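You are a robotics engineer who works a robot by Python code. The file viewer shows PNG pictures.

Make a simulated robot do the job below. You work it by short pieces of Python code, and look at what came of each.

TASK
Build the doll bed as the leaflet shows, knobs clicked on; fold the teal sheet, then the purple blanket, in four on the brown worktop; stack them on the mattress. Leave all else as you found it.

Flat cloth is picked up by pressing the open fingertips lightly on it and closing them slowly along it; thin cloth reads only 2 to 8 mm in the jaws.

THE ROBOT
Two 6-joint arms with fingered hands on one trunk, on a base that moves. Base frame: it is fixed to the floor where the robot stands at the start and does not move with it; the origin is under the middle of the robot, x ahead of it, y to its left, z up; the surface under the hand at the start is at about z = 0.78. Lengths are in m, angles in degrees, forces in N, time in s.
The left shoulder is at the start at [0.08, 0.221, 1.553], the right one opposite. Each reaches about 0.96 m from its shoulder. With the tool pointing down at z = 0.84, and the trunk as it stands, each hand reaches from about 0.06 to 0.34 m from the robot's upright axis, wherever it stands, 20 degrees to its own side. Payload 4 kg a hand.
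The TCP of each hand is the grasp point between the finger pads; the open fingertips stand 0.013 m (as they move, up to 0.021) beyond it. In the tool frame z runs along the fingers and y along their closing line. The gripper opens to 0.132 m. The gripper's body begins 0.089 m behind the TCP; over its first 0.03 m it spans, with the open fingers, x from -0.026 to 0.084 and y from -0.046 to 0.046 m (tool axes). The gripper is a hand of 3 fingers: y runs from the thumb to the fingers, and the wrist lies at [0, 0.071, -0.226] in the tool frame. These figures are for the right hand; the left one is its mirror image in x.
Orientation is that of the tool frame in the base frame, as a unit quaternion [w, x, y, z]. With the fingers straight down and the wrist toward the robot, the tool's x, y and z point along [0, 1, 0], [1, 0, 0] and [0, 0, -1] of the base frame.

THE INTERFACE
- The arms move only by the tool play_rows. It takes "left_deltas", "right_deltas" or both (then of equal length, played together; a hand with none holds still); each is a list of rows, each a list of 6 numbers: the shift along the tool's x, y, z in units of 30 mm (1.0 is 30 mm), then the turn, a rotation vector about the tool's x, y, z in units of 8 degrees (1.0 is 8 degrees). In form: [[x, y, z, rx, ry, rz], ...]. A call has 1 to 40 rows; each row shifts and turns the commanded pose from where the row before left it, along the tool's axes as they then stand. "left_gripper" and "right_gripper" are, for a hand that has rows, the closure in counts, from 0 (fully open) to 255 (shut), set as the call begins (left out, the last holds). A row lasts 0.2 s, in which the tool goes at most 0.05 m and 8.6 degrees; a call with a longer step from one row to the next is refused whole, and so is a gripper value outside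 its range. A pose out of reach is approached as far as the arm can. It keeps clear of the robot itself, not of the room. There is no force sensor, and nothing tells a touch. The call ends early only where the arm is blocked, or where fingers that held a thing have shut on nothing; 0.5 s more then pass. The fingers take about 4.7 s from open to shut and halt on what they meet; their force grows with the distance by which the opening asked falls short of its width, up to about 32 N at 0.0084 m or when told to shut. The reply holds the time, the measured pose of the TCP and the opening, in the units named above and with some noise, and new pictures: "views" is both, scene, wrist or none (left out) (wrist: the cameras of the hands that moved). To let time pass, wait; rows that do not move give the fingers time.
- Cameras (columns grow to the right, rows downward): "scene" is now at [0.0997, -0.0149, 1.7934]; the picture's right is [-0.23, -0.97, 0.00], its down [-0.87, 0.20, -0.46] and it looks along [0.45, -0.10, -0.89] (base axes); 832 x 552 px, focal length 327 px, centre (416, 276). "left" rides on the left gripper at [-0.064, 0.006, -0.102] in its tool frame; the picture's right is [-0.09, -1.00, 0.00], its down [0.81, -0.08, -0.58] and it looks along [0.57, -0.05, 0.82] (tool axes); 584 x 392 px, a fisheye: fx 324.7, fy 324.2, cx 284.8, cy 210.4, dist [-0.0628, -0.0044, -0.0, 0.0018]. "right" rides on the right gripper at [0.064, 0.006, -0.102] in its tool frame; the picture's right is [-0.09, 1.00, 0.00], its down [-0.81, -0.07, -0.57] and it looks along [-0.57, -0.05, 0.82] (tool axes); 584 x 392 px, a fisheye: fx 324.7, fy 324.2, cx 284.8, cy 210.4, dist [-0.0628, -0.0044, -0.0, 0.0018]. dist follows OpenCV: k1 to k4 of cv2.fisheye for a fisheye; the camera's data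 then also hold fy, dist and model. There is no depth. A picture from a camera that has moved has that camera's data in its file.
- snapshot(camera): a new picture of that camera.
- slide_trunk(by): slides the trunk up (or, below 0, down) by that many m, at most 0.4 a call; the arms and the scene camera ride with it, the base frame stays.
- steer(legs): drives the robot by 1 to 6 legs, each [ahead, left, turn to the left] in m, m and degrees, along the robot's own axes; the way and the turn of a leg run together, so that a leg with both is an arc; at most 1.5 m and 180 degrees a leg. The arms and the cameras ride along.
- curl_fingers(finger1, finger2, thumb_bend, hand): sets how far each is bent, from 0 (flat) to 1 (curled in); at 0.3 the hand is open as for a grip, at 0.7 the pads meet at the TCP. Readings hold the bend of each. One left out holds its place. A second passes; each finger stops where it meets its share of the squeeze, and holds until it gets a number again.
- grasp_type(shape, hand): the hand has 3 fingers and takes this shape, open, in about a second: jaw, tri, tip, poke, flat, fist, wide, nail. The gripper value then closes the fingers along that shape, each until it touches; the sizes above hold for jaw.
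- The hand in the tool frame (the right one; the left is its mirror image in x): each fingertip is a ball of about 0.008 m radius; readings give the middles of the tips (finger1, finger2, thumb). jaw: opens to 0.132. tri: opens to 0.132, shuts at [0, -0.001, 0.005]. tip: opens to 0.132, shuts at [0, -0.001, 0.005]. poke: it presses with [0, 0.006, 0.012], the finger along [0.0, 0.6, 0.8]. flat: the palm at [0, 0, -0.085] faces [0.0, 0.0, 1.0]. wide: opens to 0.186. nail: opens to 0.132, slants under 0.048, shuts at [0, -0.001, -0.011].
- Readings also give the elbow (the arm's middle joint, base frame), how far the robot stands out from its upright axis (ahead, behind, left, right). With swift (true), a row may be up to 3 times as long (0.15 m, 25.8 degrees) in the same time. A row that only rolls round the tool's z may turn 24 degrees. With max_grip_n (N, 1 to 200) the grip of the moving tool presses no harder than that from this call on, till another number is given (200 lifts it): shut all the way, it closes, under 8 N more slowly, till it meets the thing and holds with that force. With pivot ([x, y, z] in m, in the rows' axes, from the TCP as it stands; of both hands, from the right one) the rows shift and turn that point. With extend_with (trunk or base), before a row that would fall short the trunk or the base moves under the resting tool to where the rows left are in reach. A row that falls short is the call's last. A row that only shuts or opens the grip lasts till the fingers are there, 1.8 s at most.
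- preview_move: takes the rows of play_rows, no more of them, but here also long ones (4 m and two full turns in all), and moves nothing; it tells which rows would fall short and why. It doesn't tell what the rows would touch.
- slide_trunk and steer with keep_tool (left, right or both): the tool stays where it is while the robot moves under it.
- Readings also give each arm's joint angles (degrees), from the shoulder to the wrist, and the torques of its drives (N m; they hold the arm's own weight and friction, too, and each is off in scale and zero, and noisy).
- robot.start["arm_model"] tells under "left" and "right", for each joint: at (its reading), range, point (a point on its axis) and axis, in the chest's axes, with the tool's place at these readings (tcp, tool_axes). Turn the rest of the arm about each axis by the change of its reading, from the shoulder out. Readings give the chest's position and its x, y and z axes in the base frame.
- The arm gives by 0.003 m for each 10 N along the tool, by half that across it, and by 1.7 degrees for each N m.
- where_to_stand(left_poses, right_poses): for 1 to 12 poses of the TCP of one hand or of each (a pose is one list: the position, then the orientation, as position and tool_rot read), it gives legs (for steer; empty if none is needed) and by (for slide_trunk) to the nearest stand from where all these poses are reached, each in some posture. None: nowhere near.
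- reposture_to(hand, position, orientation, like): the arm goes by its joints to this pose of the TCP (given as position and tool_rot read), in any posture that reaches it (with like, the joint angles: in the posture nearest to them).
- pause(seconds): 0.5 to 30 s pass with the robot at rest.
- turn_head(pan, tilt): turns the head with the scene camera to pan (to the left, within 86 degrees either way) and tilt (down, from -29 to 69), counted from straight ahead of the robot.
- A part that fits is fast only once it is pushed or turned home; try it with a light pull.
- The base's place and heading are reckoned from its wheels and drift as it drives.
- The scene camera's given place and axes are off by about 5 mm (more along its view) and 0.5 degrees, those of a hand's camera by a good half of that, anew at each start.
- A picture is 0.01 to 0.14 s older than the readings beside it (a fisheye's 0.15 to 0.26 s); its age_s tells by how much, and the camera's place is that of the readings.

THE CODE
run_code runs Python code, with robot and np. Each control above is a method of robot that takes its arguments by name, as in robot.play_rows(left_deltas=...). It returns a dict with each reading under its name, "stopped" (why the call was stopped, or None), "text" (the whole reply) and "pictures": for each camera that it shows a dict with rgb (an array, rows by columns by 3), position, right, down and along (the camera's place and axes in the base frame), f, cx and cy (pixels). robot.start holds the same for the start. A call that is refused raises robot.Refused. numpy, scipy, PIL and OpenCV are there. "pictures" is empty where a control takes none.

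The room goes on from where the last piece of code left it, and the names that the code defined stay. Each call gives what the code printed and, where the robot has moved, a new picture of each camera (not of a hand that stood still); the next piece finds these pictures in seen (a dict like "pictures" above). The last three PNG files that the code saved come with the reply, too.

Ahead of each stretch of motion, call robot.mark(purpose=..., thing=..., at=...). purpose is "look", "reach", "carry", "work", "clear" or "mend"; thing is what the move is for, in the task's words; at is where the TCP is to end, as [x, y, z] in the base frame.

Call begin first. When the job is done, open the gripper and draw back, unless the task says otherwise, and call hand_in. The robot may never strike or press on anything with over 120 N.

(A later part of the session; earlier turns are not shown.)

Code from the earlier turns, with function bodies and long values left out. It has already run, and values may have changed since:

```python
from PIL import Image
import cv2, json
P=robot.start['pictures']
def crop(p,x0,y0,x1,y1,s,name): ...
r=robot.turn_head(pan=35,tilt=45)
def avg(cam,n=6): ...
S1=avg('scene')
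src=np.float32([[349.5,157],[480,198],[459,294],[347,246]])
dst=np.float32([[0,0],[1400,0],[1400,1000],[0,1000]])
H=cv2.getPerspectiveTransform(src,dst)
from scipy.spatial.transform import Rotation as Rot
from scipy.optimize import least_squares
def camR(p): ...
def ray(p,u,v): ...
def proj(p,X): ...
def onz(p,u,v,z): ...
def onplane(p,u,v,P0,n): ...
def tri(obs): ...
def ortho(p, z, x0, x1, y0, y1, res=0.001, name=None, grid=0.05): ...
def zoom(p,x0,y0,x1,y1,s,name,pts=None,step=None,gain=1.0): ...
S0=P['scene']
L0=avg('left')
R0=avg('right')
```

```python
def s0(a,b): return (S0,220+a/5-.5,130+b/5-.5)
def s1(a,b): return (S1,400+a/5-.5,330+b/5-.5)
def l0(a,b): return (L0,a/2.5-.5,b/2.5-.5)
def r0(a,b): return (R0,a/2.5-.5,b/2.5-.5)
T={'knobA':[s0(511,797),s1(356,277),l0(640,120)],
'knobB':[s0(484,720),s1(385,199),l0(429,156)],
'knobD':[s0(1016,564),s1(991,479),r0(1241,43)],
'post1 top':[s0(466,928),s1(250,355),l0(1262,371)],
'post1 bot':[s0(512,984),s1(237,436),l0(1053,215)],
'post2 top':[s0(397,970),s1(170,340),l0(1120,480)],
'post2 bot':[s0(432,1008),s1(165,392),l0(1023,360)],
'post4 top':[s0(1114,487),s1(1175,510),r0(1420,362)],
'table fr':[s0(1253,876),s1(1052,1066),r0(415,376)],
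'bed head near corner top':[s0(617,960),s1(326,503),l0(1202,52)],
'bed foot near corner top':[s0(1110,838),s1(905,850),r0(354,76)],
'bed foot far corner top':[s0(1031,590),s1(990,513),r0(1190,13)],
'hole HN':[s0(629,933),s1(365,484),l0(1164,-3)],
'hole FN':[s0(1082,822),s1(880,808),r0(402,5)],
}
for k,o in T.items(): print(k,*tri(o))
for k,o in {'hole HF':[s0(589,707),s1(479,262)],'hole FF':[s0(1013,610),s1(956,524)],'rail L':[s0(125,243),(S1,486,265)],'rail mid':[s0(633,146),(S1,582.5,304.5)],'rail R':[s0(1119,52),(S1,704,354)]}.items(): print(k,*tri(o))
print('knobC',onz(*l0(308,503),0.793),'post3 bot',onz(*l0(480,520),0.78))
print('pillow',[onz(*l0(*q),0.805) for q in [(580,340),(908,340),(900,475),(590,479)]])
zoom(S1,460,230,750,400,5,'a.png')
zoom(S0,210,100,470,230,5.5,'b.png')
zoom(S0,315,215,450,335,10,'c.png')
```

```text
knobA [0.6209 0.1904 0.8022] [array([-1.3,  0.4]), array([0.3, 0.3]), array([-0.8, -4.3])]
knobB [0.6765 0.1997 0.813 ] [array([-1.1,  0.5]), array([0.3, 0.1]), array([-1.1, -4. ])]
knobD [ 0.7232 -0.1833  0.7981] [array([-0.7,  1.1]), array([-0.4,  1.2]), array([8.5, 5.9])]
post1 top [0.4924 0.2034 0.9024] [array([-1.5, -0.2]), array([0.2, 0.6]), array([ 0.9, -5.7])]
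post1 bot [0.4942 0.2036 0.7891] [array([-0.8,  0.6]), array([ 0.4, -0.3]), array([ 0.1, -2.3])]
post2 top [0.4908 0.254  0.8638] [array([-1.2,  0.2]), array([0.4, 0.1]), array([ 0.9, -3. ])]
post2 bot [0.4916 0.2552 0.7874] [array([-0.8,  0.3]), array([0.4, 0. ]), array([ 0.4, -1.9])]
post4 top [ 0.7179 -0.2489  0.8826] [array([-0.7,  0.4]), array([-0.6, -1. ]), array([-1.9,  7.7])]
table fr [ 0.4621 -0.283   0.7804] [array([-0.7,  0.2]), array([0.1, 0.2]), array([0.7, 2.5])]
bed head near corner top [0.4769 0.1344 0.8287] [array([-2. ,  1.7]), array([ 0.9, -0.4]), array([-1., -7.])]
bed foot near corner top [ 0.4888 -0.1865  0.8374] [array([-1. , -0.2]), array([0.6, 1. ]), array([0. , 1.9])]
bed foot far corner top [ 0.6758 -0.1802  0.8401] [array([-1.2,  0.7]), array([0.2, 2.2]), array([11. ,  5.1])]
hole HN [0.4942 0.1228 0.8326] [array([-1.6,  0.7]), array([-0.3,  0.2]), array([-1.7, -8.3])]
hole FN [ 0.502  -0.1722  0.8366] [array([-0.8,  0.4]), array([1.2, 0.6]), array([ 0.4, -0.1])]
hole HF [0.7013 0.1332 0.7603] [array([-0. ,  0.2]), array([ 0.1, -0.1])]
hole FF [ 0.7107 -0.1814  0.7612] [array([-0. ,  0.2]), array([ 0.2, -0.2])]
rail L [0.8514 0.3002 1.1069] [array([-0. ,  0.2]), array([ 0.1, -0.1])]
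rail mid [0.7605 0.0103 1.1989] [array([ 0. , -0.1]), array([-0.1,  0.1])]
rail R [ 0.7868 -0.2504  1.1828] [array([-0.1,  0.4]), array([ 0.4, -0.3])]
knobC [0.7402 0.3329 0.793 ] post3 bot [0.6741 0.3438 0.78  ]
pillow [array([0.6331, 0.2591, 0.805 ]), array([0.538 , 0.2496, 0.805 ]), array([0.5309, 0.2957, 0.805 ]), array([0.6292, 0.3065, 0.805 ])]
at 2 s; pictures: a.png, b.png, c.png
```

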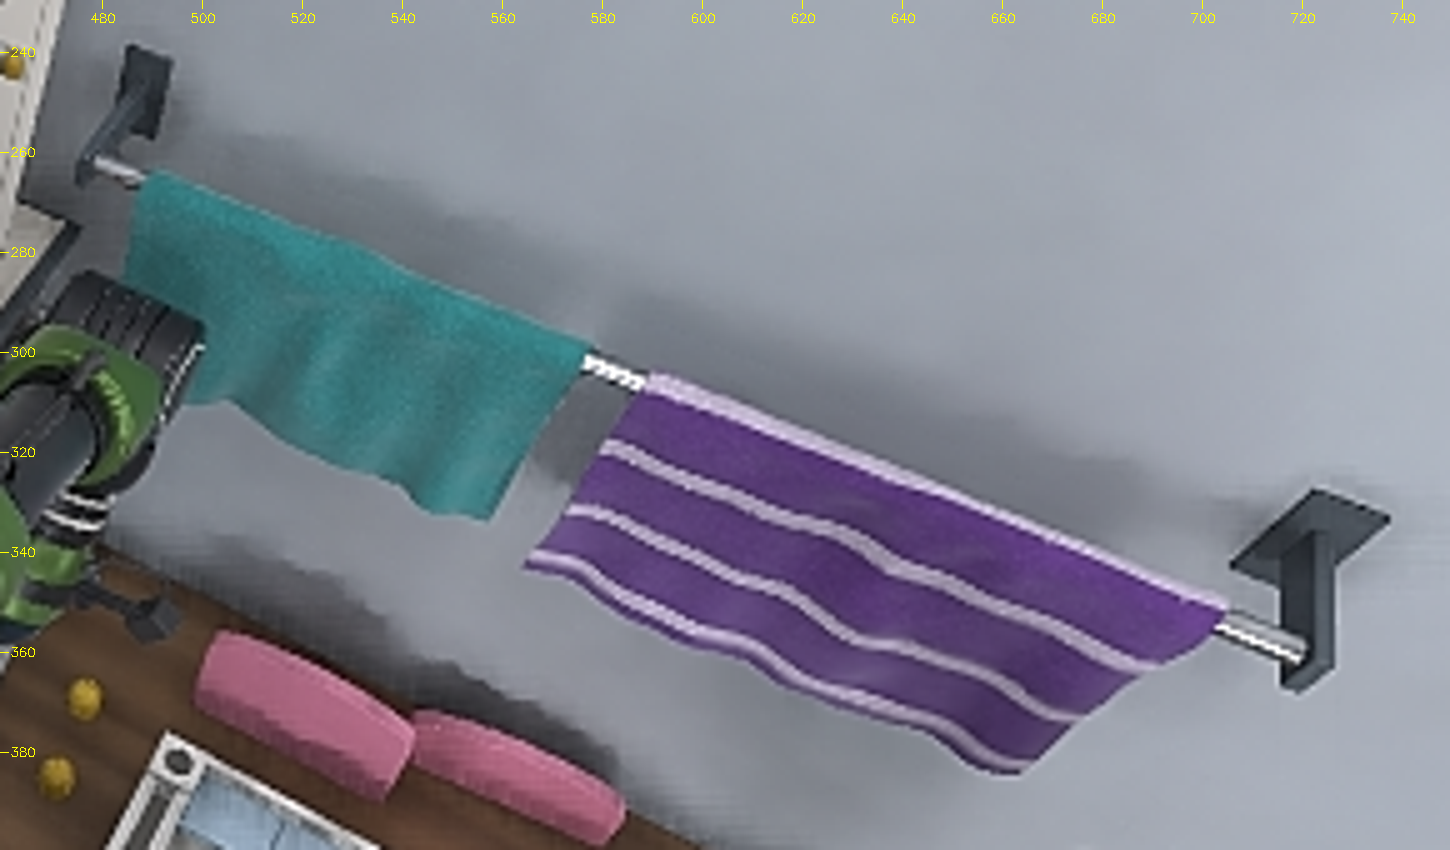

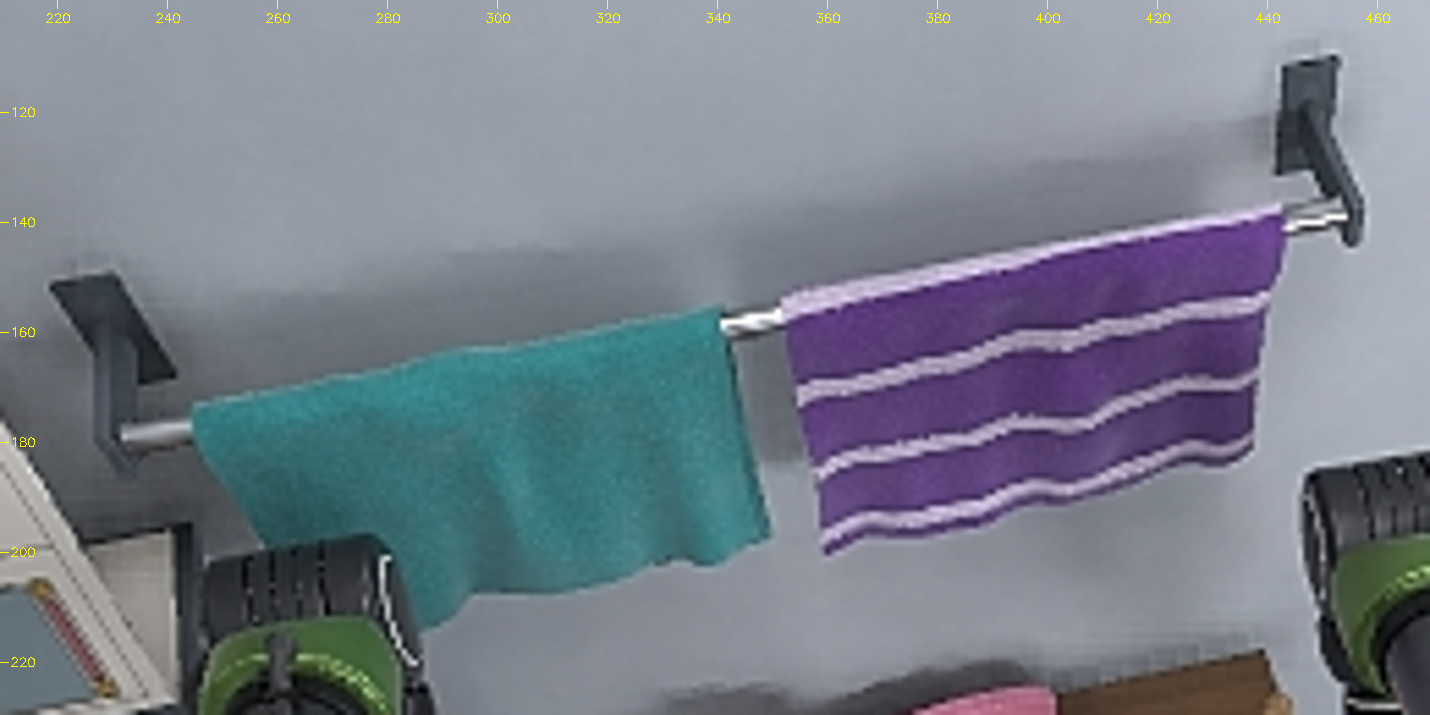

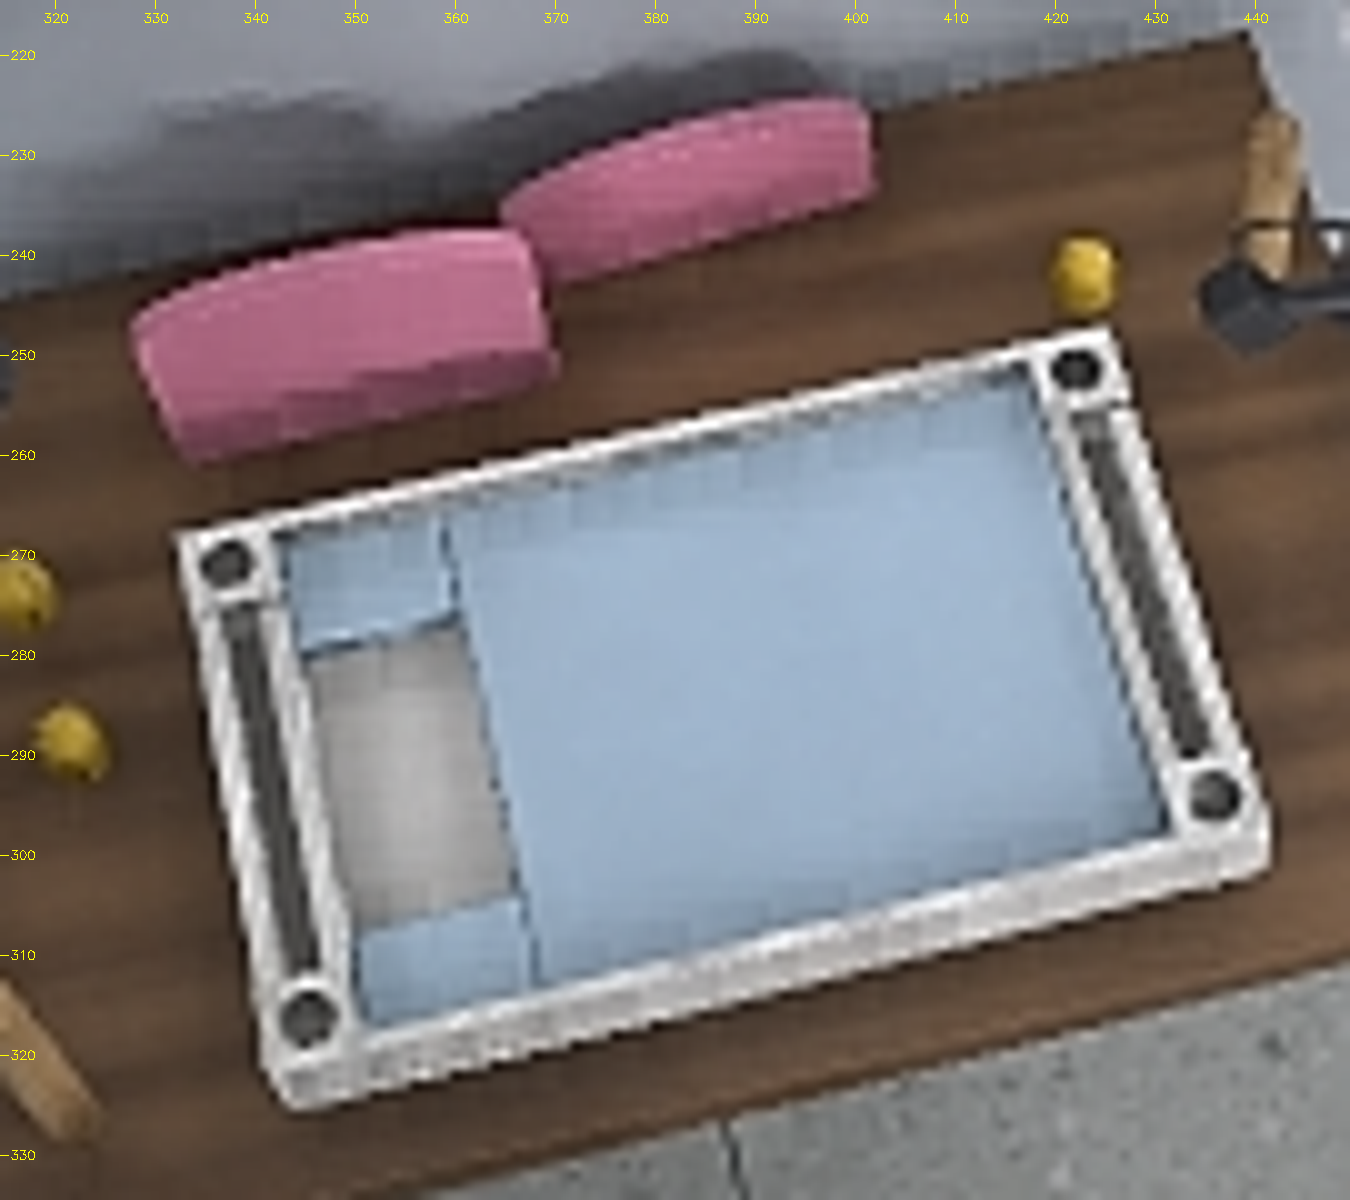

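```python
AM=robot.start['arm_model']
JI=[0,1,3,4,5,6]
def fk_c(h,q):
    m=AM[h]; R=np.eye(3); t=np.zeros(3); pts=[]
    for i in range(7):
        p=np.array(m['point'][i]); pts.append(R@p+t)
        if i==2: continue
        a=np.array(m['axis'][i]); a=a/np.linalg.norm(a)
        Ri=Rot.from_rotvec(a*np.radians(q[i]-m['at'][i])).as_matrix()
        t=R@(p-Ri@p)+t; R=R@Ri
    Ra=np.array(m['tool_axes']).T; U,_,Vt=np.linalg.svd(Ra); Ra=U@Vt
    return R@np.array(m['tcp'])+t, R@Ra, pts
def fk(h,q,ch):
    cp,cR=ch; p,R,pts=fk_c(h,q)
    return cR@p+cp, cR@R, [cR@x+cp for x in pts]
def ik(h,p,R,q0,ch,lim=True):
    rg=np.array(AM[h]['range'])[JI]
    def f(x):
        q=np.zeros(7); q[JI]=x; a,b,_=fk(h,q,ch)
        return np.r_[(a-p),0.2*Rot.from_matrix(b.T@R).as_rotvec()]
    x0=np.array(q0,float)[JI]
    if lim: s=least_squares(f,np.clip(x0,rg[:,0]+.01,rg[:,1]-.01),bounds=(rg[:,0],rg[:,1]),x_scale=50,max_nfev=40)
    else: s=least_squares(f,x0,x_scale=50,max_nfev=40)
    q=np.zeros(7); q[JI]=s.x
    return q,np.linalg.norm(s.fun)
def q2R(q): return Rot.from_quat([q[1],q[2],q[3],q[0]]).as_matrix()
def R2q(R):
    x=Rot.from_matrix(R).as_quat(); return [x[3],x[0],x[1],x[2]]
def Rz(a): return Rot.from_euler('z',a,degrees=True).as_matrix()
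def Rx(a): return Rot.from_euler('x',a,degrees=True).as_matrix()
def Ry(a): return Rot.from_euler('y',a,degrees=True).as_matrix()
RD=np.array([[0,1,0],[1,0,0],[0,0,-1.]]).T
def ori(psi,tx=0,ty=0): return Rz(psi)@RD@Rx(tx)@Ry(ty)
r=robot.snapshot(camera='scene'); print(r.keys()); print(r['text'])
# wall
print('table back corners',onz(S0,439,217.5,0.78),onz(S1,373.5,285,0.78),onz(*s1(1172,432),0.78))
A=onz(S1,373.5,285,0.78);B=onz(*s1(1172,432),0.78)
wn=np.cross(B-A,[0,0,1]);wn/=np.linalg.norm(wn);print(wn)
for k,(p,u,v) in {'plateL0':(S0,230,158.5),'plateR0':(S0,447,120.5),'plateL1':(S1,488,247.5),'plateR1':(S1,721,336),'shelf back R':(S0,244,195),'shelf back R1':(S1,475,275),'leaf top R':(S1,480,199),'leaf top L':(S1,349.5,157)}.items():
    print(k,onplane(p,u,v,A,wn))
for d in [0.05,0.06,0.07,0.08]:
    Q=A+wn*d*(-np.sign(wn[0]))
    print(d,[onplane(p,u,v,Q,wn) for p,u,v in [(S0,232,178),(S0,454,138),(S1,478,261.5),(S1,720,360)]])
print('label',tri([(S0,235,435),(L0,522,305)]))
zoom(S0,130,330,490,552,4,'a.png')
```

```text
dict_keys(['stopped', 'text', 'taken', 'pictures'])
taken
table back corners [ 0.8342 -0.2778  0.78  ] [0.7997 0.7614 0.78  ] [ 0.8332 -0.2733  0.78  ]
[-0.9995 -0.0324  0.    ]
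plateL0 [0.815  0.2888 1.2084]
plateR0 [ 0.8332 -0.272   1.2046]
plateL1 [0.8148 0.2927 1.2076]
plateR1 [ 0.8329 -0.2657  1.2084]
shelf back R [0.8142 0.3123 1.0826]
shelf back R1 [0.8141 0.3166 1.083 ]
leaf top R [0.8133 0.3394 1.3516]
leaf top L [0.7988 0.7892 1.3514]
0.05 [array([0.7649, 0.2904, 1.193 ]), array([ 0.7833, -0.2789,  1.1874]), array([0.7647, 0.2961, 1.189 ]), array([ 0.7833, -0.277 ,  1.1871])]
0.06 [array([0.755 , 0.2859, 1.2019]), array([ 0.7732, -0.275 ,  1.1964]), array([0.7548, 0.2924, 1.1984]), array([ 0.7731, -0.2721,  1.1965])]
0.07 [array([0.7452, 0.2813, 1.2108]), array([ 0.7631, -0.2711,  1.2054]), array([0.7449, 0.2887, 1.2078]), array([ 0.763 , -0.2673,  1.206 ])]
0.08 [array([0.7353, 0.2768, 1.2197]), array([ 0.753 , -0.2671,  1.2144]), array([0.7351, 0.285 , 1.2172]), array([ 0.7528, -0.2624,  1.2154])]
label (array([0.2311, 0.4484, 0.821 ]), [array([0.7, 0.1]), array([-0.6,  1.1])])
at 2 s; pictures: a.png
```

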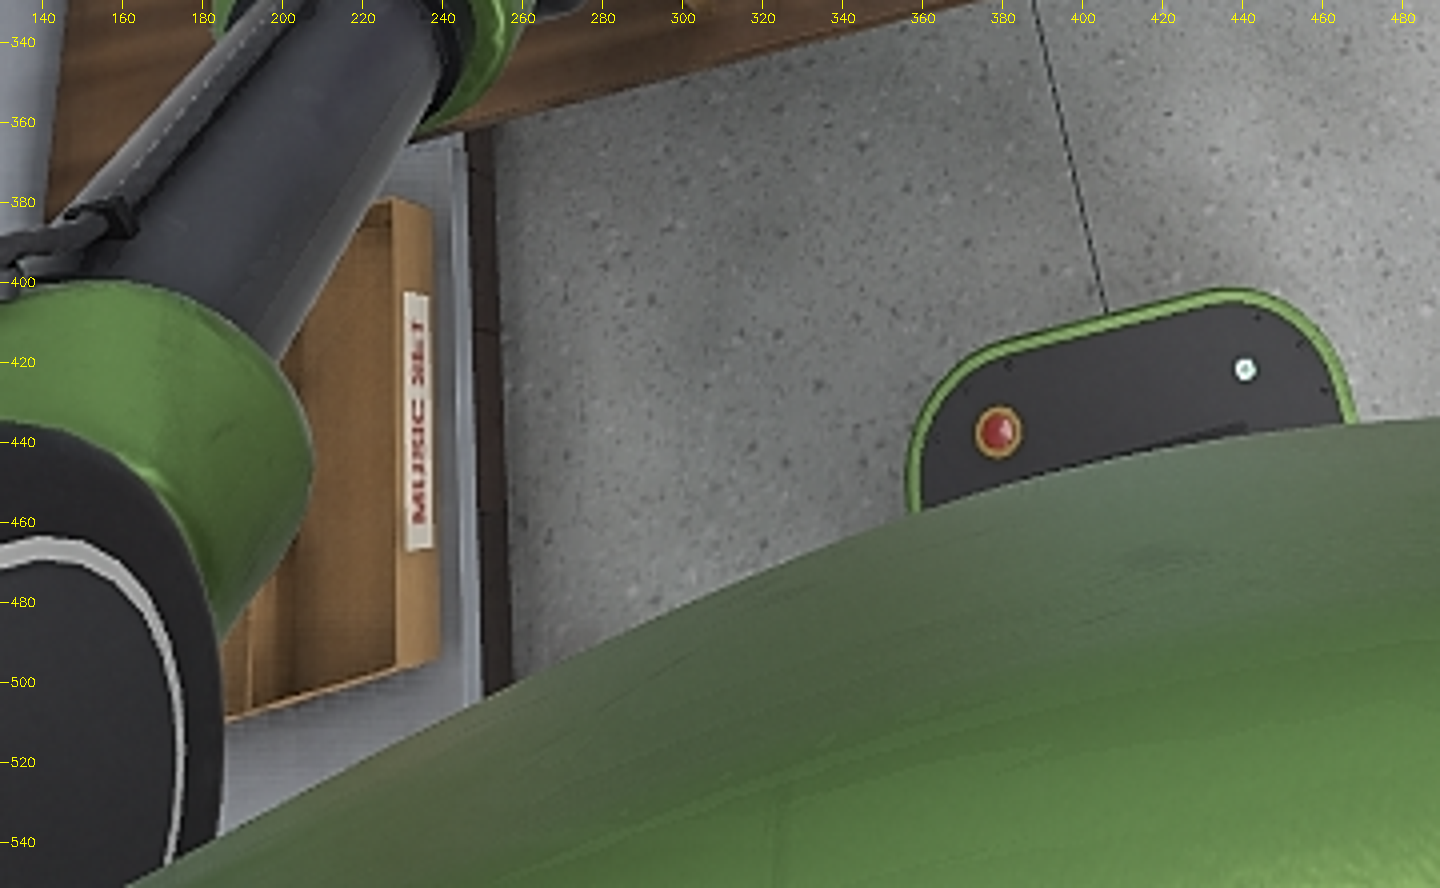

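```python
def chest(bx=0,by=0,hd=0,dz=0): 
    return (np.array([bx,by,0])+Rz(hd)@np.array([0.0043,0.002,1.5531+dz]),Rz(hd))
def ik_all(h,p,R,ch):
    # analytic-ish: several seeds
    sols=[]
    for q4 in (-100,0,100):
        for q5,q6 in ((-70,-120),(-70,0),(-70,120),(70,0),(70,120),(70,-120)):
            q,e=ik(h,p,R,[0,25,0,60,q4,q5,q6],ch)
            if e<1e-4 and not any(np.abs(q-s).max()<2 for s in sols): sols.append(q)
    return sols
# fast analytic wrist-centre IK
def _prep(h):
    m=AM[h]; Ra=np.array(m['tool_axes']).T; U,_,Vt=np.linalg.svd(Ra); Ra=U@Vt
    w=Ra.T@(np.array(m['point'][5])-np.array(m['tcp'])); a=Ra.T@np.array(m['axis'][6])
    return w,a
for h in AM: print(h,_prep(h))
import time
t=time.time()
poses={'left':{'hb pick':([0.74,0.08,0.86],ori(-178,0)),'hb pick t':([0.74,0.08,0.86],ori(-178,10)),'hb place':([0.585,0.125,0.89],ori(-88)),'post1':([0.493,0.2035,0.87],ori(-88)),'HNtop':([0.494,0.123,0.96],ori(-88)),
 'FN':([0.502,-0.172,0.89],ori(-110)),'FF':([0.676,-0.167,0.89],ori(-120)),'post3':([0.674,0.344,0.84],ori(-110)),'knobC':([0.74,0.333,0.795],ori(-130)),'pillow':([0.582,0.278,0.795],ori(-84))},
 'right':{'fb pick':([0.785,-0.055,0.84],ori(182,12)),'fb place':([0.59,-0.172,0.87],ori(92)),'post4':([0.718,-0.249,0.86],ori(110)),'HF':([0.668,0.128,0.92],ori(110)),'knobD':([0.723,-0.183,0.795],ori(110))}}
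print(ori(182,12))
for bx,dz in [(0.08,-0.12),(0.08,-0.18)]:
    ch=chest(bx,0,0,dz); print('---',bx,dz)
    for h in poses:
        for k,(p,R) in poses[h].items():
            out=[]
            for q4,q5,q6 in [(60,-70,100),(-60,-70,-100),(60,-70,-100),(-60,-70,100)]:
                q,e=ik(h,np.array(p),R,[0,25,0,60,q4,q5,q6],ch)
                if e<1e-4: out.append(q); break
            print(h,k,np.round(out))
print(time.time()-t)
```

```text
left (array([ 0.    ,  0.0707, -0.2256]), array([ 0.0001,  0.6427, -0.7661]))
right (array([-0.    ,  0.0708, -0.2256]), array([ 0.    , -0.6428,  0.7661]))
[[ 0.0349 -0.9776  0.2078]
 [-0.9994 -0.0341  0.0073]
 [ 0.     -0.2079 -0.9781]]
--- 0.08 -0.12
left hb pick [[ -16.   24.    0.   69.  -14.  -55. -158.]]
left hb pick t [[ -17.   18.    0.   75.  -20.  -47. -153.]]
left hb place [[-22.  12.   0.  90. 140. 115. 100.]]
left post1 [[-15.  -5.   0. 108. 139. 111.  95.]]
left HNtop []
left FN []
left FF []
left post3 [[   6.   18.    0.   75.  -37.  -76. -112.]]
left knobC [[   6.   28.    0.   52.  -34.  -54. -122.]]
left pillow [[ -2.   8.   0.  81. 140.  94.  97.]]
right fb pick [[ -17.   25.    0.   60.  -21.  -36. -153.]]
right fb place [[-15.  10.   0.  91. 139. 107.  93.]]
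right post4 [[ -4.  25.   0.  67. 141.  82.  76.]]
right HF [[-41.  46.   0.  41. 142. 101. 108.]]
right knobD [[-11.  30.   0.  47. 139.  75.  91.]]
--- 0.08 -0.18
left hb pick [[ -16.   24.    0.   78.  -13.  -65. -161.]]
left hb pick t [[ -17.   18.    0.   85.  -18.  -56. -157.]]
left hb place []
left post1 []
left HNtop []
left FN []
left FF [[-43.  53.   0.  34. 141.  95. 103.]]
left post3 [[   6.   18.    0.   85.  -35.  -84. -118.]]
left knobC [[   6.   25.    0.   66.  -30.  -64. -129.]]
left pillow [[ -2.   7.   0.  91. 139. 102.  91.]]
right fb pick [[ -17.   24.    0.   71.  -17.  -46. -159.]]
right fb place [[-15.  11.   0.  99. 137. 114.  87.]]
right post4 [[  -4.   25.    0.   77.  -38.  -89. -110.]]
right HF [[-40.  45.   0.  53. 141. 109. 101.]]
right knobD [[-11.  27.   0.  62. 140.  84.  83.]]
1.425708293914795
at 2 s; pictures: none, as the robot has not moved
```

```python
def rv(a,t):
    a=np.asarray(a,float); K=np.array([[0,-a[2],a[1]],[a[2],0,-a[0]],[-a[1],a[0],0]]); return np.eye(3)+np.sin(t)*K+(1-np.cos(t))*K@K
PRE={}
for h in AM:
    m=AM[h]; Ra=np.array(m['tool_axes']).T; U,_,Vt=np.linalg.svd(Ra); Ra=U@Vt
    ax=[np.array(a)/max(np.linalg.norm(a),1e-9) for a in m['axis']]
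    PRE[h]=dict(Ra=Ra,ax=ax,pt=[np.array(p) for p in m['point']],at=np.array(m['at']),rg=np.array(m['range']),w=Ra.T@(np.array(m['point'][5])-np.array(m['tcp'])))
def sub1(a,u,v):
    u=u-a*(a@u); v=v-a*(a@v); return np.arctan2(a@np.cross(u,v),u@v)
def wrap(x): return (x+180)%360-180
def ika(h,p,R,ch):
    D=PRE[h]; cp,cR=ch; pc=cR.T@(np.asarray(p)-cp); Rc=cR.T@R; W=pc+Rc@D['w']; ax=D['ax'];pt=D['pt']
    S=pt[1];E=pt[3];W0=pt[5]
    l1=np.linalg.norm(E-S);l2=np.linalg.norm(W0-E);d=np.linalg.norm(W-S)
    c=(d*d-l1*l1-l2*l2)/(2*l1*l2)
    if abs(c)>1: return [],d
    b=np.arccos(c); b0=sub1(ax[3],E-S,W0-E); t3=b-b0
    R3=rv(ax[3],t3); W1=E+R3@(W0-E)
    t0=sub1(ax[0],W0-S,W-S); R0=rv(ax[0],t0); t1=sub1(ax[1],W1-S,R0.T@(W-S)); RA=R0@rv(ax[1],t1)@R3
    M=RA.T@Rc@D['Ra'].T
    v=M@ax[6]; out=[]
    a0=sub1(ax[5],ax[4],ax[6]); ang=np.arccos(np.clip(v@ax[4],-1,1))
    for s in (1,-1):
        t5=s*ang-a0; u=rv(ax[5],t5)@ax[6]; t4=sub1(ax[4],u,v)
        M6=(rv(ax[4],t4)@rv(ax[5],t5)).T@M; e=ax[5]; t6=sub1(ax[6],e,M6@e)
        q=wrap(D['at']+np.degrees([t0,t1,0,t3,t4,t5,t6])); out.append(q)
    return out,d
def margin(h,q):
    rg=PRE[h]['rg']; m=np.minimum(q-rg[:,0],rg[:,1]-q); return m[JI].min()
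def ikb(h,p,R,ch):
    o,d=ika(h,p,R,ch)
    if not o: return None
    return min(o,key=lambda q:q[5])   # the start's wrist branch (pitch<0)
ch0=(np.array(robot.start['chest position']),np.array(robot.start['chest axes']).T)
for h in AM: print(ika(h,robot.start[h+'_position'],q2R(robot.start[h+'_tool_rot']),ch0),robot.start[h+'_joint angles'])
def yawrange(h,p,ch,tx=0,mm=4):
    ok=[]
    for psi in range(-240,241,10):
        if (h=='left' and psi>-40) or (h=='right' and psi<40): continue
        q=ikb(h,p,ori(psi,tx),ch)
        if q is not None and margin(h,q)>mm and q[3]>20 and (q[6]<0): ok.append(psi)
    return (ok[0],ok[-1],len(ok)) if ok else None
pts={'left':{'hb pick':[0.74,0.08,0.86],'hb place':[0.585,0.125,0.93],'post1':[0.493,0.2035,0.87],'HNtop':[0.494,0.123,0.96],'HF':[0.668,0.128,0.92],'FN':[0.502,-0.172,0.87],'FF':[0.676,-0.167,0.87],'post3':[0.674,0.344,0.84],'knobC':[0.74,0.333,0.795],'knobA':[0.62,0.19,0.795],'pillow':[0.582,0.278,0.795]},
 'right':{'fb pick':[0.785,-0.055,0.84],'fb place':[0.59,-0.172,0.90],'post4':[0.718,-0.249,0.86],'HF':[0.668,0.128,0.90],'knobD':[0.723,-0.183,0.795],'FF':[0.676,-0.167,0.89]}}
for bx,dz in [(0.10,-0.05),(0.10,-0.10),(0.14,-0.06),(0.05,-0.12)]:
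    ch=chest(bx,0,0,dz); print('---',bx,dz)
    for h in pts:
        print(h,{k:yawrange(h,p,ch) for k,p in pts[h].items()})
```

```text
([array([  1.1395,  41.9573,   0.    ,  27.9996, 179.2285, 109.9406, 178.8729]), array([   1.1395,   41.9573,    0.    ,   27.9996,   -0.775 , -109.9407,   -1.1324])], np.float64(0.7141515081619115)) [1.1, 39.8, 0.0, 32.5, -0.8, -112.1, -1.2]
([array([  3.7311,  31.8456,   0.    ,  42.1945, 177.39  , 113.9578, 176.0749]), array([   3.7311,   31.8456,    0.    ,   42.1945,   -2.6206, -113.9617,   -3.926 ])], np.float64(0.6963884126814311)) [3.7, 30.6, 0.0, 44.7, -2.7, -115.1, -4.0]
--- 0.1 -0.05
left {'hb pick': (-180, -110, 8), 'hb place': (-180, -100, 9), 'post1': (-170, -80, 10), 'HNtop': (-180, -110, 8), 'HF': (-180, -80, 11), 'FN': (-220, -80, 15), 'FF': (-210, -170, 5), 'post3': (-150, -40, 12), 'knobC': (-160, -120, 5), 'knobA': (-170, -40, 14), 'pillow': (-160, -40, 13)}
right {'fb pick': (170, 180, 2), 'fb place': (80, 170, 10), 'post4': (50, 160, 12), 'HF': (120, 200, 9), 'knobD': (110, 170, 7), 'FF': (60, 170, 12)}
--- 0.1 -0.1
left {'hb pick': (-180, -80, 11), 'hb place': (-180, -110, 8), 'post1': (-170, -90, 9), 'HNtop': (-180, -120, 7), 'HF': (-180, -90, 10), 'FN': (-220, -120, 11), 'FF': (-210, -140, 8), 'post3': (-150, -40, 12), 'knobC': (-160, -90, 8), 'knobA': (-170, -60, 12), 'pillow': (-160, -50, 12)}
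right {'fb pick': (130, 180, 6), 'fb place': (90, 170, 9), 'post4': (40, 160, 13), 'HF': (100, 200, 11), 'knobD': (80, 170, 10), 'FF': (80, 170, 10)}
--- 0.14 -0.06
left {'hb pick': (-180, -70, 12), 'hb place': (-180, -100, 9), 'post1': (-170, -80, 10), 'HNtop': (-190, -120, 8), 'HF': (-180, -90, 10), 'FN': (-220, -110, 12), 'FF': (-210, -140, 8), 'post3': (-150, -40, 12), 'knobC': (-160, -80, 9), 'knobA': (-170, -40, 14), 'pillow': (-160, -40, 13)}
right {'fb pick': (120, 180, 7), 'fb place': (90, 170, 9), 'post4': (40, 160, 13), 'HF': (90, 200, 12), 'knobD': (70, 170, 11), 'FF': (80, 170, 10)}
--- 0.05 -0.12
left {'hb pick': (-180, -110, 8), 'hb place': (-180, -100, 9), 'post1': (-170, -90, 9), 'HNtop': (-180, -120, 7), 'HF': (-170, -90, 9), 'FN': (-210, -110, 11), 'FF': (-200, -160, 5), 'post3': (-150, -40, 12), 'knobC': (-160, -110, 6), 'knobA': (-170, -50, 13), 'pillow': (-160, -50, 12)}
right {'fb pick': (170, 180, 2), 'fb place': (90, 170, 9), 'post4': (60, 160, 11), 'HF': (120, 200, 9), 'knobD': (110, 170, 7), 'FF': (80, 170, 10)}
at 2 s; pictures: none, as the robot has not moved
```

```python
from scipy.spatial.transform import Slerp
LAST=dict(robot.start)
CMD={h:(np.array(LAST[h+'_position']),q2R(LAST[h+'_tool_rot'])) for h in ('left','right')}
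VIEWS=[]
def curch(): 
    R=np.array(LAST['chest axes']).T; U,_,Vt=np.linalg.svd(R); return (np.array(LAST['chest position']),U@Vt)
def meas(h): return np.array(LAST[h+'_position']),q2R(LAST[h+'_tool_rot'])
def sync(*hs):
    for h in hs or ('left','right'): CMD[h]=meas(h)
def upd(r):
    for k,v in r.items():
        if k not in('pictures',): LAST[k]=v
    return r
def ang(Ra,Rb): return np.degrees(np.linalg.norm(Rot.from_matrix(Ra.T@Rb).as_rotvec()))
def status(hs=('left','right')):
    print('t',LAST['time'],'stopped',LAST.get('stopped'),'chest',LAST['chest position'])
    for h in hs:
        p,R=meas(h); print(' ',h,p,'err mm',np.round((p-CMD[h][0])*1000,1),'rot err',np.round(np.degrees(Rot.from_matrix(R@CMD[h][1].T).as_rotvec()),2),'open',LAST[h+'_opening'],'q',LAST[h+'_joint angles'],'tq',LAST[h+'_joint torques'])
def dense(start,wps,v=0.035,w=7.0,blend=0.0):
    # wps: list of (p,R[,v]); returns finely sampled path in row-time
    P=[np.array(start[0],float)];Rs=[start[1]];T=[0.]
    for wp in wps:
        p=np.array(wp[0],float); R=wp[1] if wp[1] is not None else Rs[-1]; vv=wp[2] if len(wp)>2 else v
        T.append(T[-1]+max(np.linalg.norm(p-P[-1])/vv,ang(Rs[-1],R)/w,1e-3));P.append(p);Rs.append(R)
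    return np.array(T),np.array(P),Rs
def sample(start,wps,v=0.035,w=7.0,n=None,sm=1.5):
    # constant-speed polyline, box-filtered over sm rows (rounds corners, eases in and out)
    T,P,Rs=dense(start,wps,v,w); tot=T[-1]
    N=n or int(np.ceil(tot+sm-1e-6)); N=max(N,1); sm=min(sm,N*0.6); k=tot/(N-sm)
    sl=Slerp(T,Rot.from_matrix(Rs)); out=[]
    for i in range(1,N+1):
        ts=np.clip((i-np.linspace(0,sm,9))*k,0,tot)
        p=np.array([np.interp(ts,T,P[:,j]).mean() for j in range(3)]); out.append((p,sl(ts).mean().as_matrix()))
    out[-1]=(P[-1].copy(),Rs[-1]); return out
def torows(start,poses):
    p,R=start; rows=[]
    for a,b in poses:
        rows.append([float(x) for x in np.r_[R.T@(a-p)/0.03,np.degrees(Rot.from_matrix(R.T@b).as_rotvec())/8]]); p,R=a,b
    return rows
WALL=[0.8245,-0.0324]; TZ=0.78
def spheres(h,p,R,q=None,ch=None,op=0.05):
    s=1 if h=='right' else -1; L=[]
    for x in(-0.012,0.012):
        for y in(-0.03,0.03):
            for z in(-0.10,-0.125): L.append(([x,y,z],0.017,'body'))
    L+=[([s*0.066,0.006,-0.106],0.021,'cam'),([0,0.02,-0.165],0.04,'flange'),([0,0.045,-0.195],0.04,'flange'),([0,0.0707,-0.2256],0.056,'wrist')]
    t=op/2+0.008; kn=max(0.036,0.03+op*0.35)
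    for x,sg in((-0.012,1),(0.012,1),(0,-1)):
        L+=[([x,sg*t,0.006],0.008,'tip'),([x,sg*(t*0.6+kn*0.4),-0.018],0.01,'fing'),([x,sg*kn,-0.045],0.012,'fing')]
    out=[(p+R@np.array(c),r,n) for c,r,n in L]
    if q is not None:
        _,_,pts=fk(h,q,ch)
        for f in (0,.25,.5,.75): out.append((pts[3]+(pts[5]-pts[3])*f,0.07 if f==0 else 0.05,'arm'))
    return out
def boxd(c,lo,hi):
    d=np.maximum(np.array(lo)-c,c-np.array(hi)); return np.linalg.norm(np.maximum(d,0))+min(d.max(),0)
OBS={'rail':([-0.088,-0.29,1.03],[0,0.31,1.24]),'shelf':([-0.10,0.31,1.065],[0,0.82,1.11]),'leaf':([-0.085,0.33,1.1],[0,0.80,1.36])}  # x relative to the wall
CYL={}; BOX={}
def clear(sp,skip=()):
    best={}
    def put(k,d,n):
        if k not in skip and (k not in best or d<best[k][0]): best[k]=(d,n)
    for c,r,n in sp:
        u=c[0]-(WALL[0]+WALL[1]*c[1]); put('wall',-u-r,n)
        if u>-0.39 and c[1]>-0.29: put('table',c[2]-TZ-r,n)
        for k,(lo,hi) in OBS.items(): put(k,boxd(np.array([u,c[1],c[2]]),lo,hi)-r,n)
        for k,(lo,hi) in BOX.items(): put(k,boxd(c,lo,hi)-r,n)
        for k,(x,y,zt,rr) in CYL.items():
            dr=np.hypot(c[0]-x,c[1]-y)-rr; dz=c[2]-zt; put(k,np.hypot(max(dr,0),max(dz,0))+min(max(dr,dz),0)-r,n)
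    return best
def check(paths,ch=None,op=0.05,skip=(),thr=0.02,verbose=False):
    ch=ch or curch(); SP={}
    for h,poses in paths.items():
        worst={};mm=(999,0);prev=None;jump=0;SP[h]=[]
        o=op[h] if isinstance(op,dict) else op
        for i,(p,R) in enumerate(poses):
            q=ikb(h,p,R,ch)
            if q is None: print(h,'row',i,'UNREACH'); SP[h].append(spheres(h,p,R,op=o)); continue
            if verbose: print(i,np.round(p,3),np.round(q))
            m=margin(h,q)
            if m<mm[0]: mm=(round(m,1),i,np.round(q))
            if prev is not None: jump=max(jump,np.abs(q-prev).max())
            prev=q; sp=spheres(h,p,R,q,ch,o); SP[h].append(sp)
            for k,(d,n) in clear(sp,skip).items():
                if k not in worst or d<worst[k][0]: worst[k]=(round(float(d),3),n,i)
        print(h,len(poses),'rows; joint margin',mm,'max step',round(jump),'| near:',{k:v for k,v in worst.items() if v[0]<thr})
    for h in ('left','right'):
        if h not in SP:
            p,R=CMD[h]; SP[h]=[spheres(h,p,R,ikb(h,p,R,ch),ch,LAST[h+'_opening'])]
    n=max(len(SP['left']),len(SP['right'])); b=(9,)
    for i in range(n):
        A=SP['left'][min(i,len(SP['left'])-1)];B=SP['right'][min(i,len(SP['right'])-1)]
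        D=np.linalg.norm(np.array([a[0] for a in A])[:,None]-np.array([a[0] for a in B])[None],axis=2)-np.array([a[1] for a in A])[:,None]-np.array([a[1] for a in B])[None]
        j=np.unravel_index(D.argmin(),D.shape)
        if D.min()<b[0]: b=(round(float(D.min()),3),i,A[j[0]][2],B[j[1]][2])
    print('hand-hand',b)
def play(paths,grip=None,**kw):
    n=max(len(v) for v in paths.values())
    paths={h:list(v)+[v[-1]]*(n-len(v)) for h,v in paths.items()}
    for i0 in range(0,n,40):
        a=dict(kw)
        for h,v in paths.items():
            a[h+'_deltas']=torows(CMD[h],v[i0:i0+40])
            if grip and h in grip and i0==0: a[h+'_gripper']=int(grip[h])
        r=upd(robot.play_rows(**a))
        for h,v in paths.items(): CMD[h]=v[i0:i0+40][-1]
        if r['stopped']: print('STOPPED',r['stopped']); print(r['text']); break
    return r
def jpath(h,qs,ch,n):
    qs=np.array(qs,float); d=np.r_[0,np.cumsum(np.abs(np.diff(qs,axis=0)).max(1))]; out=[]
    for s in np.linspace(0,1,n+1)[1:]:
        q=np.array([np.interp(s*d[-1],d,qs[:,j]) for j in range(7)]); p,R,_=fk(h,q,ch); out.append((p,R))
    return out
CYL.update(post1=(0.493,0.2035,0.90,0.009),post2=(0.491,0.255,0.865,0.009),post3=(0.674,0.344,0.865,0.009),post4=(0.718,-0.249,0.90,0.009))
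BOX.update(bed=([0.475,-0.19,0.78],[0.69,0.145,0.835]),hb=([0.73,0.005,0.78],[0.755,0.15,0.88]),fb=([0.775,-0.125,0.78],[0.80,0.015,0.85]))
def wori(psi,lean=0,side=0): return Ry(-lean)@Rx(side)@ori(psi)   # lean>0: fingers point forward
pl=sample(CMD['left'],[([0.585,0.228,0.955],wori(-25,6)),([0.53,0.20,1.0],wori(-95,10)),([0.48,0.18,1.05],wori(-160,0))],w=8)
pr=sample(CMD['right'],[([0.555,-0.25,0.935],wori(25,8)),([0.52,-0.235,0.99],wori(95,10)),([0.48,-0.215,1.05],wori(160,0))],w=8)
check({'left':pl,'right':pr},op=0.12,verbose=False,thr=0.05)
print(max(np.linalg.norm(r[3:]) for r in torows(CMD['left'],pl))*8)
print(robot.preview_move(left_deltas=torows(CMD['left'],pl),right_deltas=torows(CMD['right'],pr))['text'] if len(pl)==len(pr) else (len(pl),len(pr)))
```

```text
left 22 rows; joint margin (np.float64(-3.5), 3, array([  -2.,   27.,    0.,   60.,  -17., -119.,  -25.])) max step 10 | near: {'rail': (0.01, 'wrist', 0), 'post1': (0.034, 'tip', 0)}
right 22 rows; joint margin (np.float64(-2.1), 2, array([   1.,   24.,    0.,   61.,  -13., -117.,  -20.])) max step 9 | near: {}
hand-hand (0.183, 12, 'wrist', 'wrist')
7.877058498460131
left hand would fall short: row 2, 3, 4, 5, 6, 7, 8, 10 (row 2: joint 5 at its end (1 is at the shoulder); short by 0.005 m and 3.0 degrees; another posture of the arm reaches the last pose; with extend_with the robot looks for a place from which the rows are in reach)
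right hand would fall short: row 2, 3, 4, 5, 6, 8 (row 2: joint 5 at its end (1 is at the shoulder); short by 0.011 m and 7.0 degrees; another posture of the arm reaches the last pose; with extend_with the robot looks for a place from which the rows are in reach)
left fingertips at the last pose, as now bent (base frame): [[0.404, 0.166, 1.047], [0.412, 0.144, 1.047], [0.548, 0.206, 1.048]]
right fingertips at the last pose, as now bent (base frame): [[0.405, -0.201, 1.046], [0.413, -0.179, 1.046], [0.549, -0.241, 1.047]]
at 2 s; pictures: scene
```

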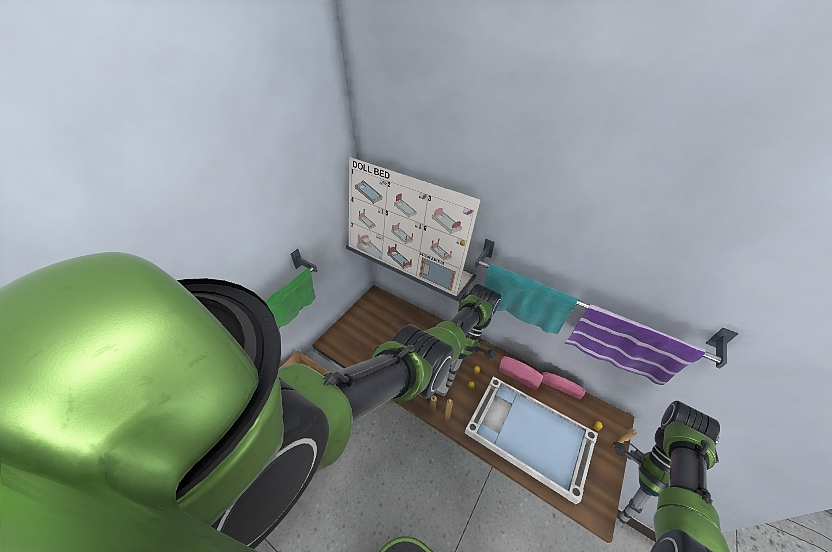

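```python
pl=sample(CMD['left'],[([0.605,0.23,0.945],wori(-15,14)),([0.57,0.21,0.985],wori(-80,22)),([0.48,0.18,1.05],wori(-160,0))],w=8,n=23)
pr=sample(CMD['right'],[([0.57,-0.253,0.925],wori(15,15)),([0.56,-0.235,0.975],wori(80,22)),([0.48,-0.215,1.05],wori(160,0))],w=8,n=23)
check({'left':pl,'right':pr},op=0.12,verbose=False,thr=0.05)
print(max(np.linalg.norm(r[3:]) for r in torows(CMD['left'],pl))*8)
print(robot.preview_move(left_deltas=torows(CMD['left'],pl),right_deltas=torows(CMD['right'],pr))['text'])
```

```text
left 23 rows; joint margin (np.float64(1.1), 1, array([  -0.,   32.,    0.,   49.,   -5., -114.,   -7.])) max step 13 | near: {'rail': (0.012, 'wrist', 0), 'post1': (0.034, 'tip', 0)}
right 23 rows; joint margin (np.float64(0.5), 0, array([   3.,   30.,    0.,   47.,   -4., -114.,   -6.])) max step 10 | near: {}
hand-hand (0.196, 11, 'wrist', 'wrist')
7.832797444876115
every row is in reach
left fingertips at the last pose, as now bent (base frame): [[0.404, 0.166, 1.047], [0.413, 0.144, 1.047], [0.549, 0.206, 1.048]]
right fingertips at the last pose, as now bent (base frame): [[0.405, -0.201, 1.046], [0.413, -0.179, 1.046], [0.549, -0.241, 1.047]]
at 2 s; pictures: scene
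```

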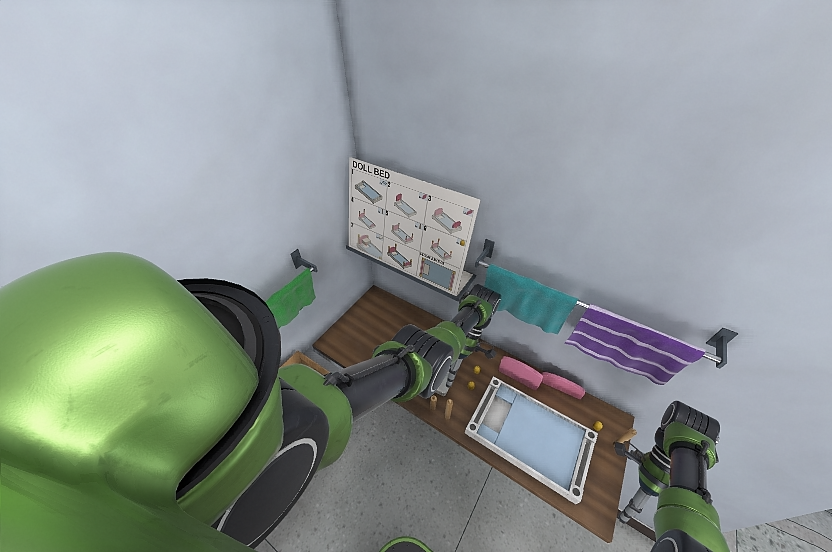

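```python
robot.mark(purpose="reach", thing="headboard", at=[0.60,0.18,0.97])
play({'left':pl,'right':pr},grip={'left':165,'right':175}); status()
upd(robot.steer(legs=[[0.12,0,0]])); print(LAST['text'])
upd(robot.slide_trunk(by=-0.08))
upd(robot.turn_head(pan=5,tilt=55)); print(LAST['text'])
```

```text
t 7.3 stopped None chest [0.0025, -0.0001, 1.5531]
  left [0.4785 0.1801 1.0517] err mm [-1.5  0.1  1.7] rot err [0.07 0.09 0.11] open 0.0458 q [-11.2, -4.6, 0.0, 118.1, -20.0, -78.5, -150.9] tq [-0.27, 8.28, -0.05, 7.29, -0.31, 0.33, -0.08]
  right [ 0.4789 -0.2146  1.0513] err mm [-1.1  0.4  1.3] rot err [-0.25 -0.04  0.21] open 0.0422 q [-5.4, -5.4, 0.0, 118.8, -16.5, -76.6, -156.4] tq [0.39, 7.95, -0.16, 6.0, -0.34, 0.59, 0.02]
time: 9.4
left_position: [0.5952, 0.1795, 1.0523]
left_tool_rot: [-0.001, 0.82, -0.573, 0.001]
left_opening: 0.0458
left_shape: jaw
left_bend: [0.56, 0.56, 0.56]
left_fingertips: [[-0.0121, 0.0313, 0.0049], [0.0116, 0.0312, 0.0052], [0.0004, -0.0326, 0.0042]]
left_joint angles: [-11.2, -4.7, 0.0, 118.2, -20.0, -78.5, -150.9]
left_joint torques: [-0.2, 9.94, 0.54, 7.01, -0.14, 0.49, -0.02]
left_elbow: [0.206, 0.219, 1.176]
right_position: [0.5956, -0.2157, 1.0515]
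right_tool_rot: [0.0, -0.575, 0.818, -0.002]
right_opening: 0.0422
right_shape: jaw
right_bend: [0.58, 0.58, 0.57]
right_fingertips: [[0.0121, 0.028, 0.0048], [-0.0114, 0.0281, 0.0051], [0.0006, -0.03, 0.0039]]
right_joint angles: [-5.3, -5.5, 0.0, 118.9, -16.5, -76.5, -156.4]
right_joint torques: [0.4, 8.66, -1.02, 6.35, -0.19, 0.79, -0.07]
right_elbow: [0.2, -0.221, 1.176]
trunk travel left (down, up): [-0.806, 0.034]
robot x, y, heading: [0.1169, 0.0004, 0.1]
stands out: [0.55, 0.29, 0.3, 0.3]
chest position: [0.1192, -0.0007, 1.5531]
chest axes: [[1.0, 0.0001, -0.0004], [-0.0001, 1.0, 0.0], [0.0004, 0.0, 1.0]]
head pan, tilt: [34.9, 44.9]
time: 12.2
left_position: [0.5962, 0.1796, 0.9719]
left_tool_rot: [0.0, 0.82, -0.573, -0.001]
left_opening: 0.0458
left_shape: jaw
left_bend: [0.56, 0.56, 0.56]
left_fingertips: [[-0.0121, 0.0313, 0.0049], [0.0116, 0.0312, 0.0052], [0.0004, -0.0326, 0.0042]]
left_joint angles: [-11.2, -4.7, 0.0, 118.2, -20.0, -78.6, -150.9]
left_joint torques: [-0.96, 9.04, 0.26, 6.52, -0.24, 0.39, -0.15]
left_elbow: [0.206, 0.219, 1.096]
right_position: [0.5967, -0.2158, 0.9707]
right_tool_rot: [-0.001, -0.575, 0.818, -0.002]
right_opening: 0.0422
right_shape: jaw
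right_bend: [0.58, 0.58, 0.57]
right_fingertips: [[0.0121, 0.028, 0.0048], [-0.0114, 0.0281, 0.0051], [0.0006, -0.03, 0.0039]]
right_joint angles: [-5.3, -5.5, 0.0, 118.8, -16.5, -76.5, -156.4]
right_joint torques: [0.42, 7.44, -0.3, 5.73, -0.24, 0.65, -0.1]
right_elbow: [0.2, -0.221, 1.096]
trunk travel left (down, up): [-0.726, 0.114]
robot x, y, heading: [0.1169, 0.0004, 0.1]
stands out: [0.55, 0.29, 0.3, 0.3]
chest position: [0.121, -0.0007, 1.4732]
chest axes: [[1.0, 0.0001, -0.0016], [-0.0001, 1.0, 0.0], [0.0016, 0.0, 1.0]]
head pan, tilt: [5.0, 55.0]
at 12 s; pictures: scene, right, left
```

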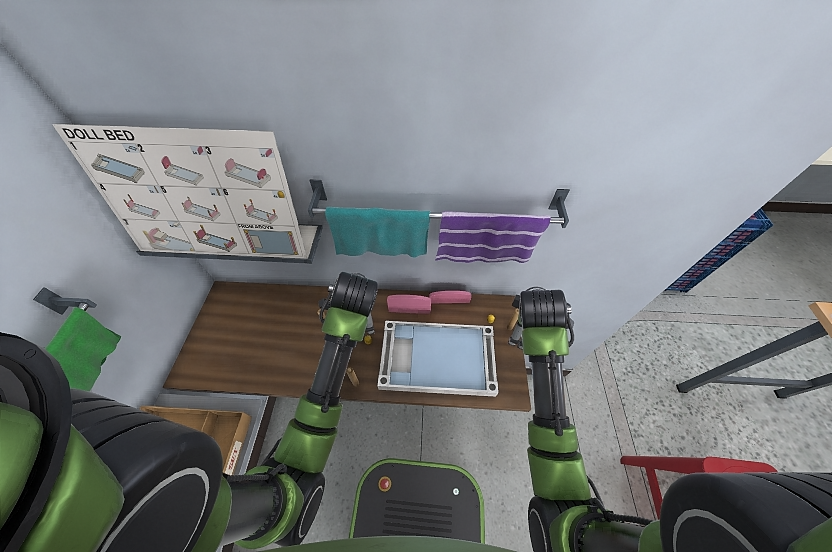

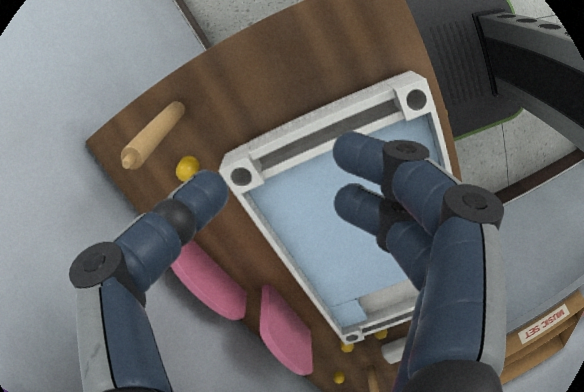

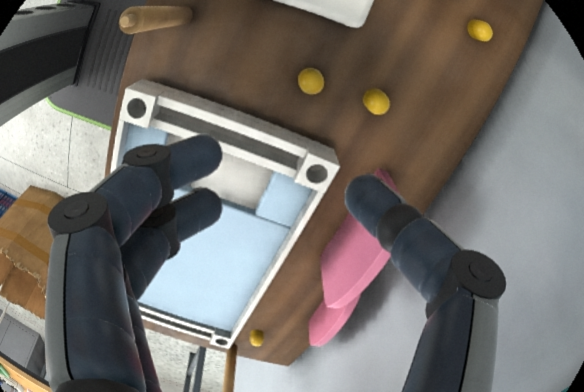

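```python
V={'S0':S0,'S1':S1,'L0':L0,'R0':R0}
MOUNT={}
def shot(cam,name,n=4):
    p=avg(cam,n); p['cam']=cam; p['epoch']=EPOCH
    if cam!='scene': p['tool']=meas(cam); p['tips']=np.array(LAST[cam+'_fingertips'])
    V[name]=p; return p
EPOCH=1
for k,c in (('S0','scene'),('S1','scene'),('L0','left'),('R0','right')): V[k]['cam']=c; V[k]['epoch']=0
for k,h in (('L0','left'),('R0','right')): V[k]['tool']=(np.array(robot.start[h+'_position']),q2R(robot.start[h+'_tool_rot']))
sync()
S2=shot('scene','S2');L1=shot('left','L1');R1=shot('right','R1')
for p in (L0,L1,R0,R1):
    t,R=p['tool']; print(R.T@(p['position']-t),R.T@p['along'])
zoom(L1,0,0,584,392,2.5,'a.png');zoom(R1,0,0,584,392,2.5,'b.png');zoom(S2,330,275,540,420,7,'c.png')
```

```text
[-0.0627  0.0068 -0.1009] [ 0.572  -0.0553  0.8184]
[-0.0658  0.0048 -0.1009] [ 0.574  -0.0545  0.817 ]
[ 0.0635  0.007  -0.1009] [-0.5732 -0.0541  0.8177]
[ 0.0641  0.005  -0.1012] [-0.5726 -0.0541  0.8181]
at 12 s; pictures: a.png, b.png, c.png
```

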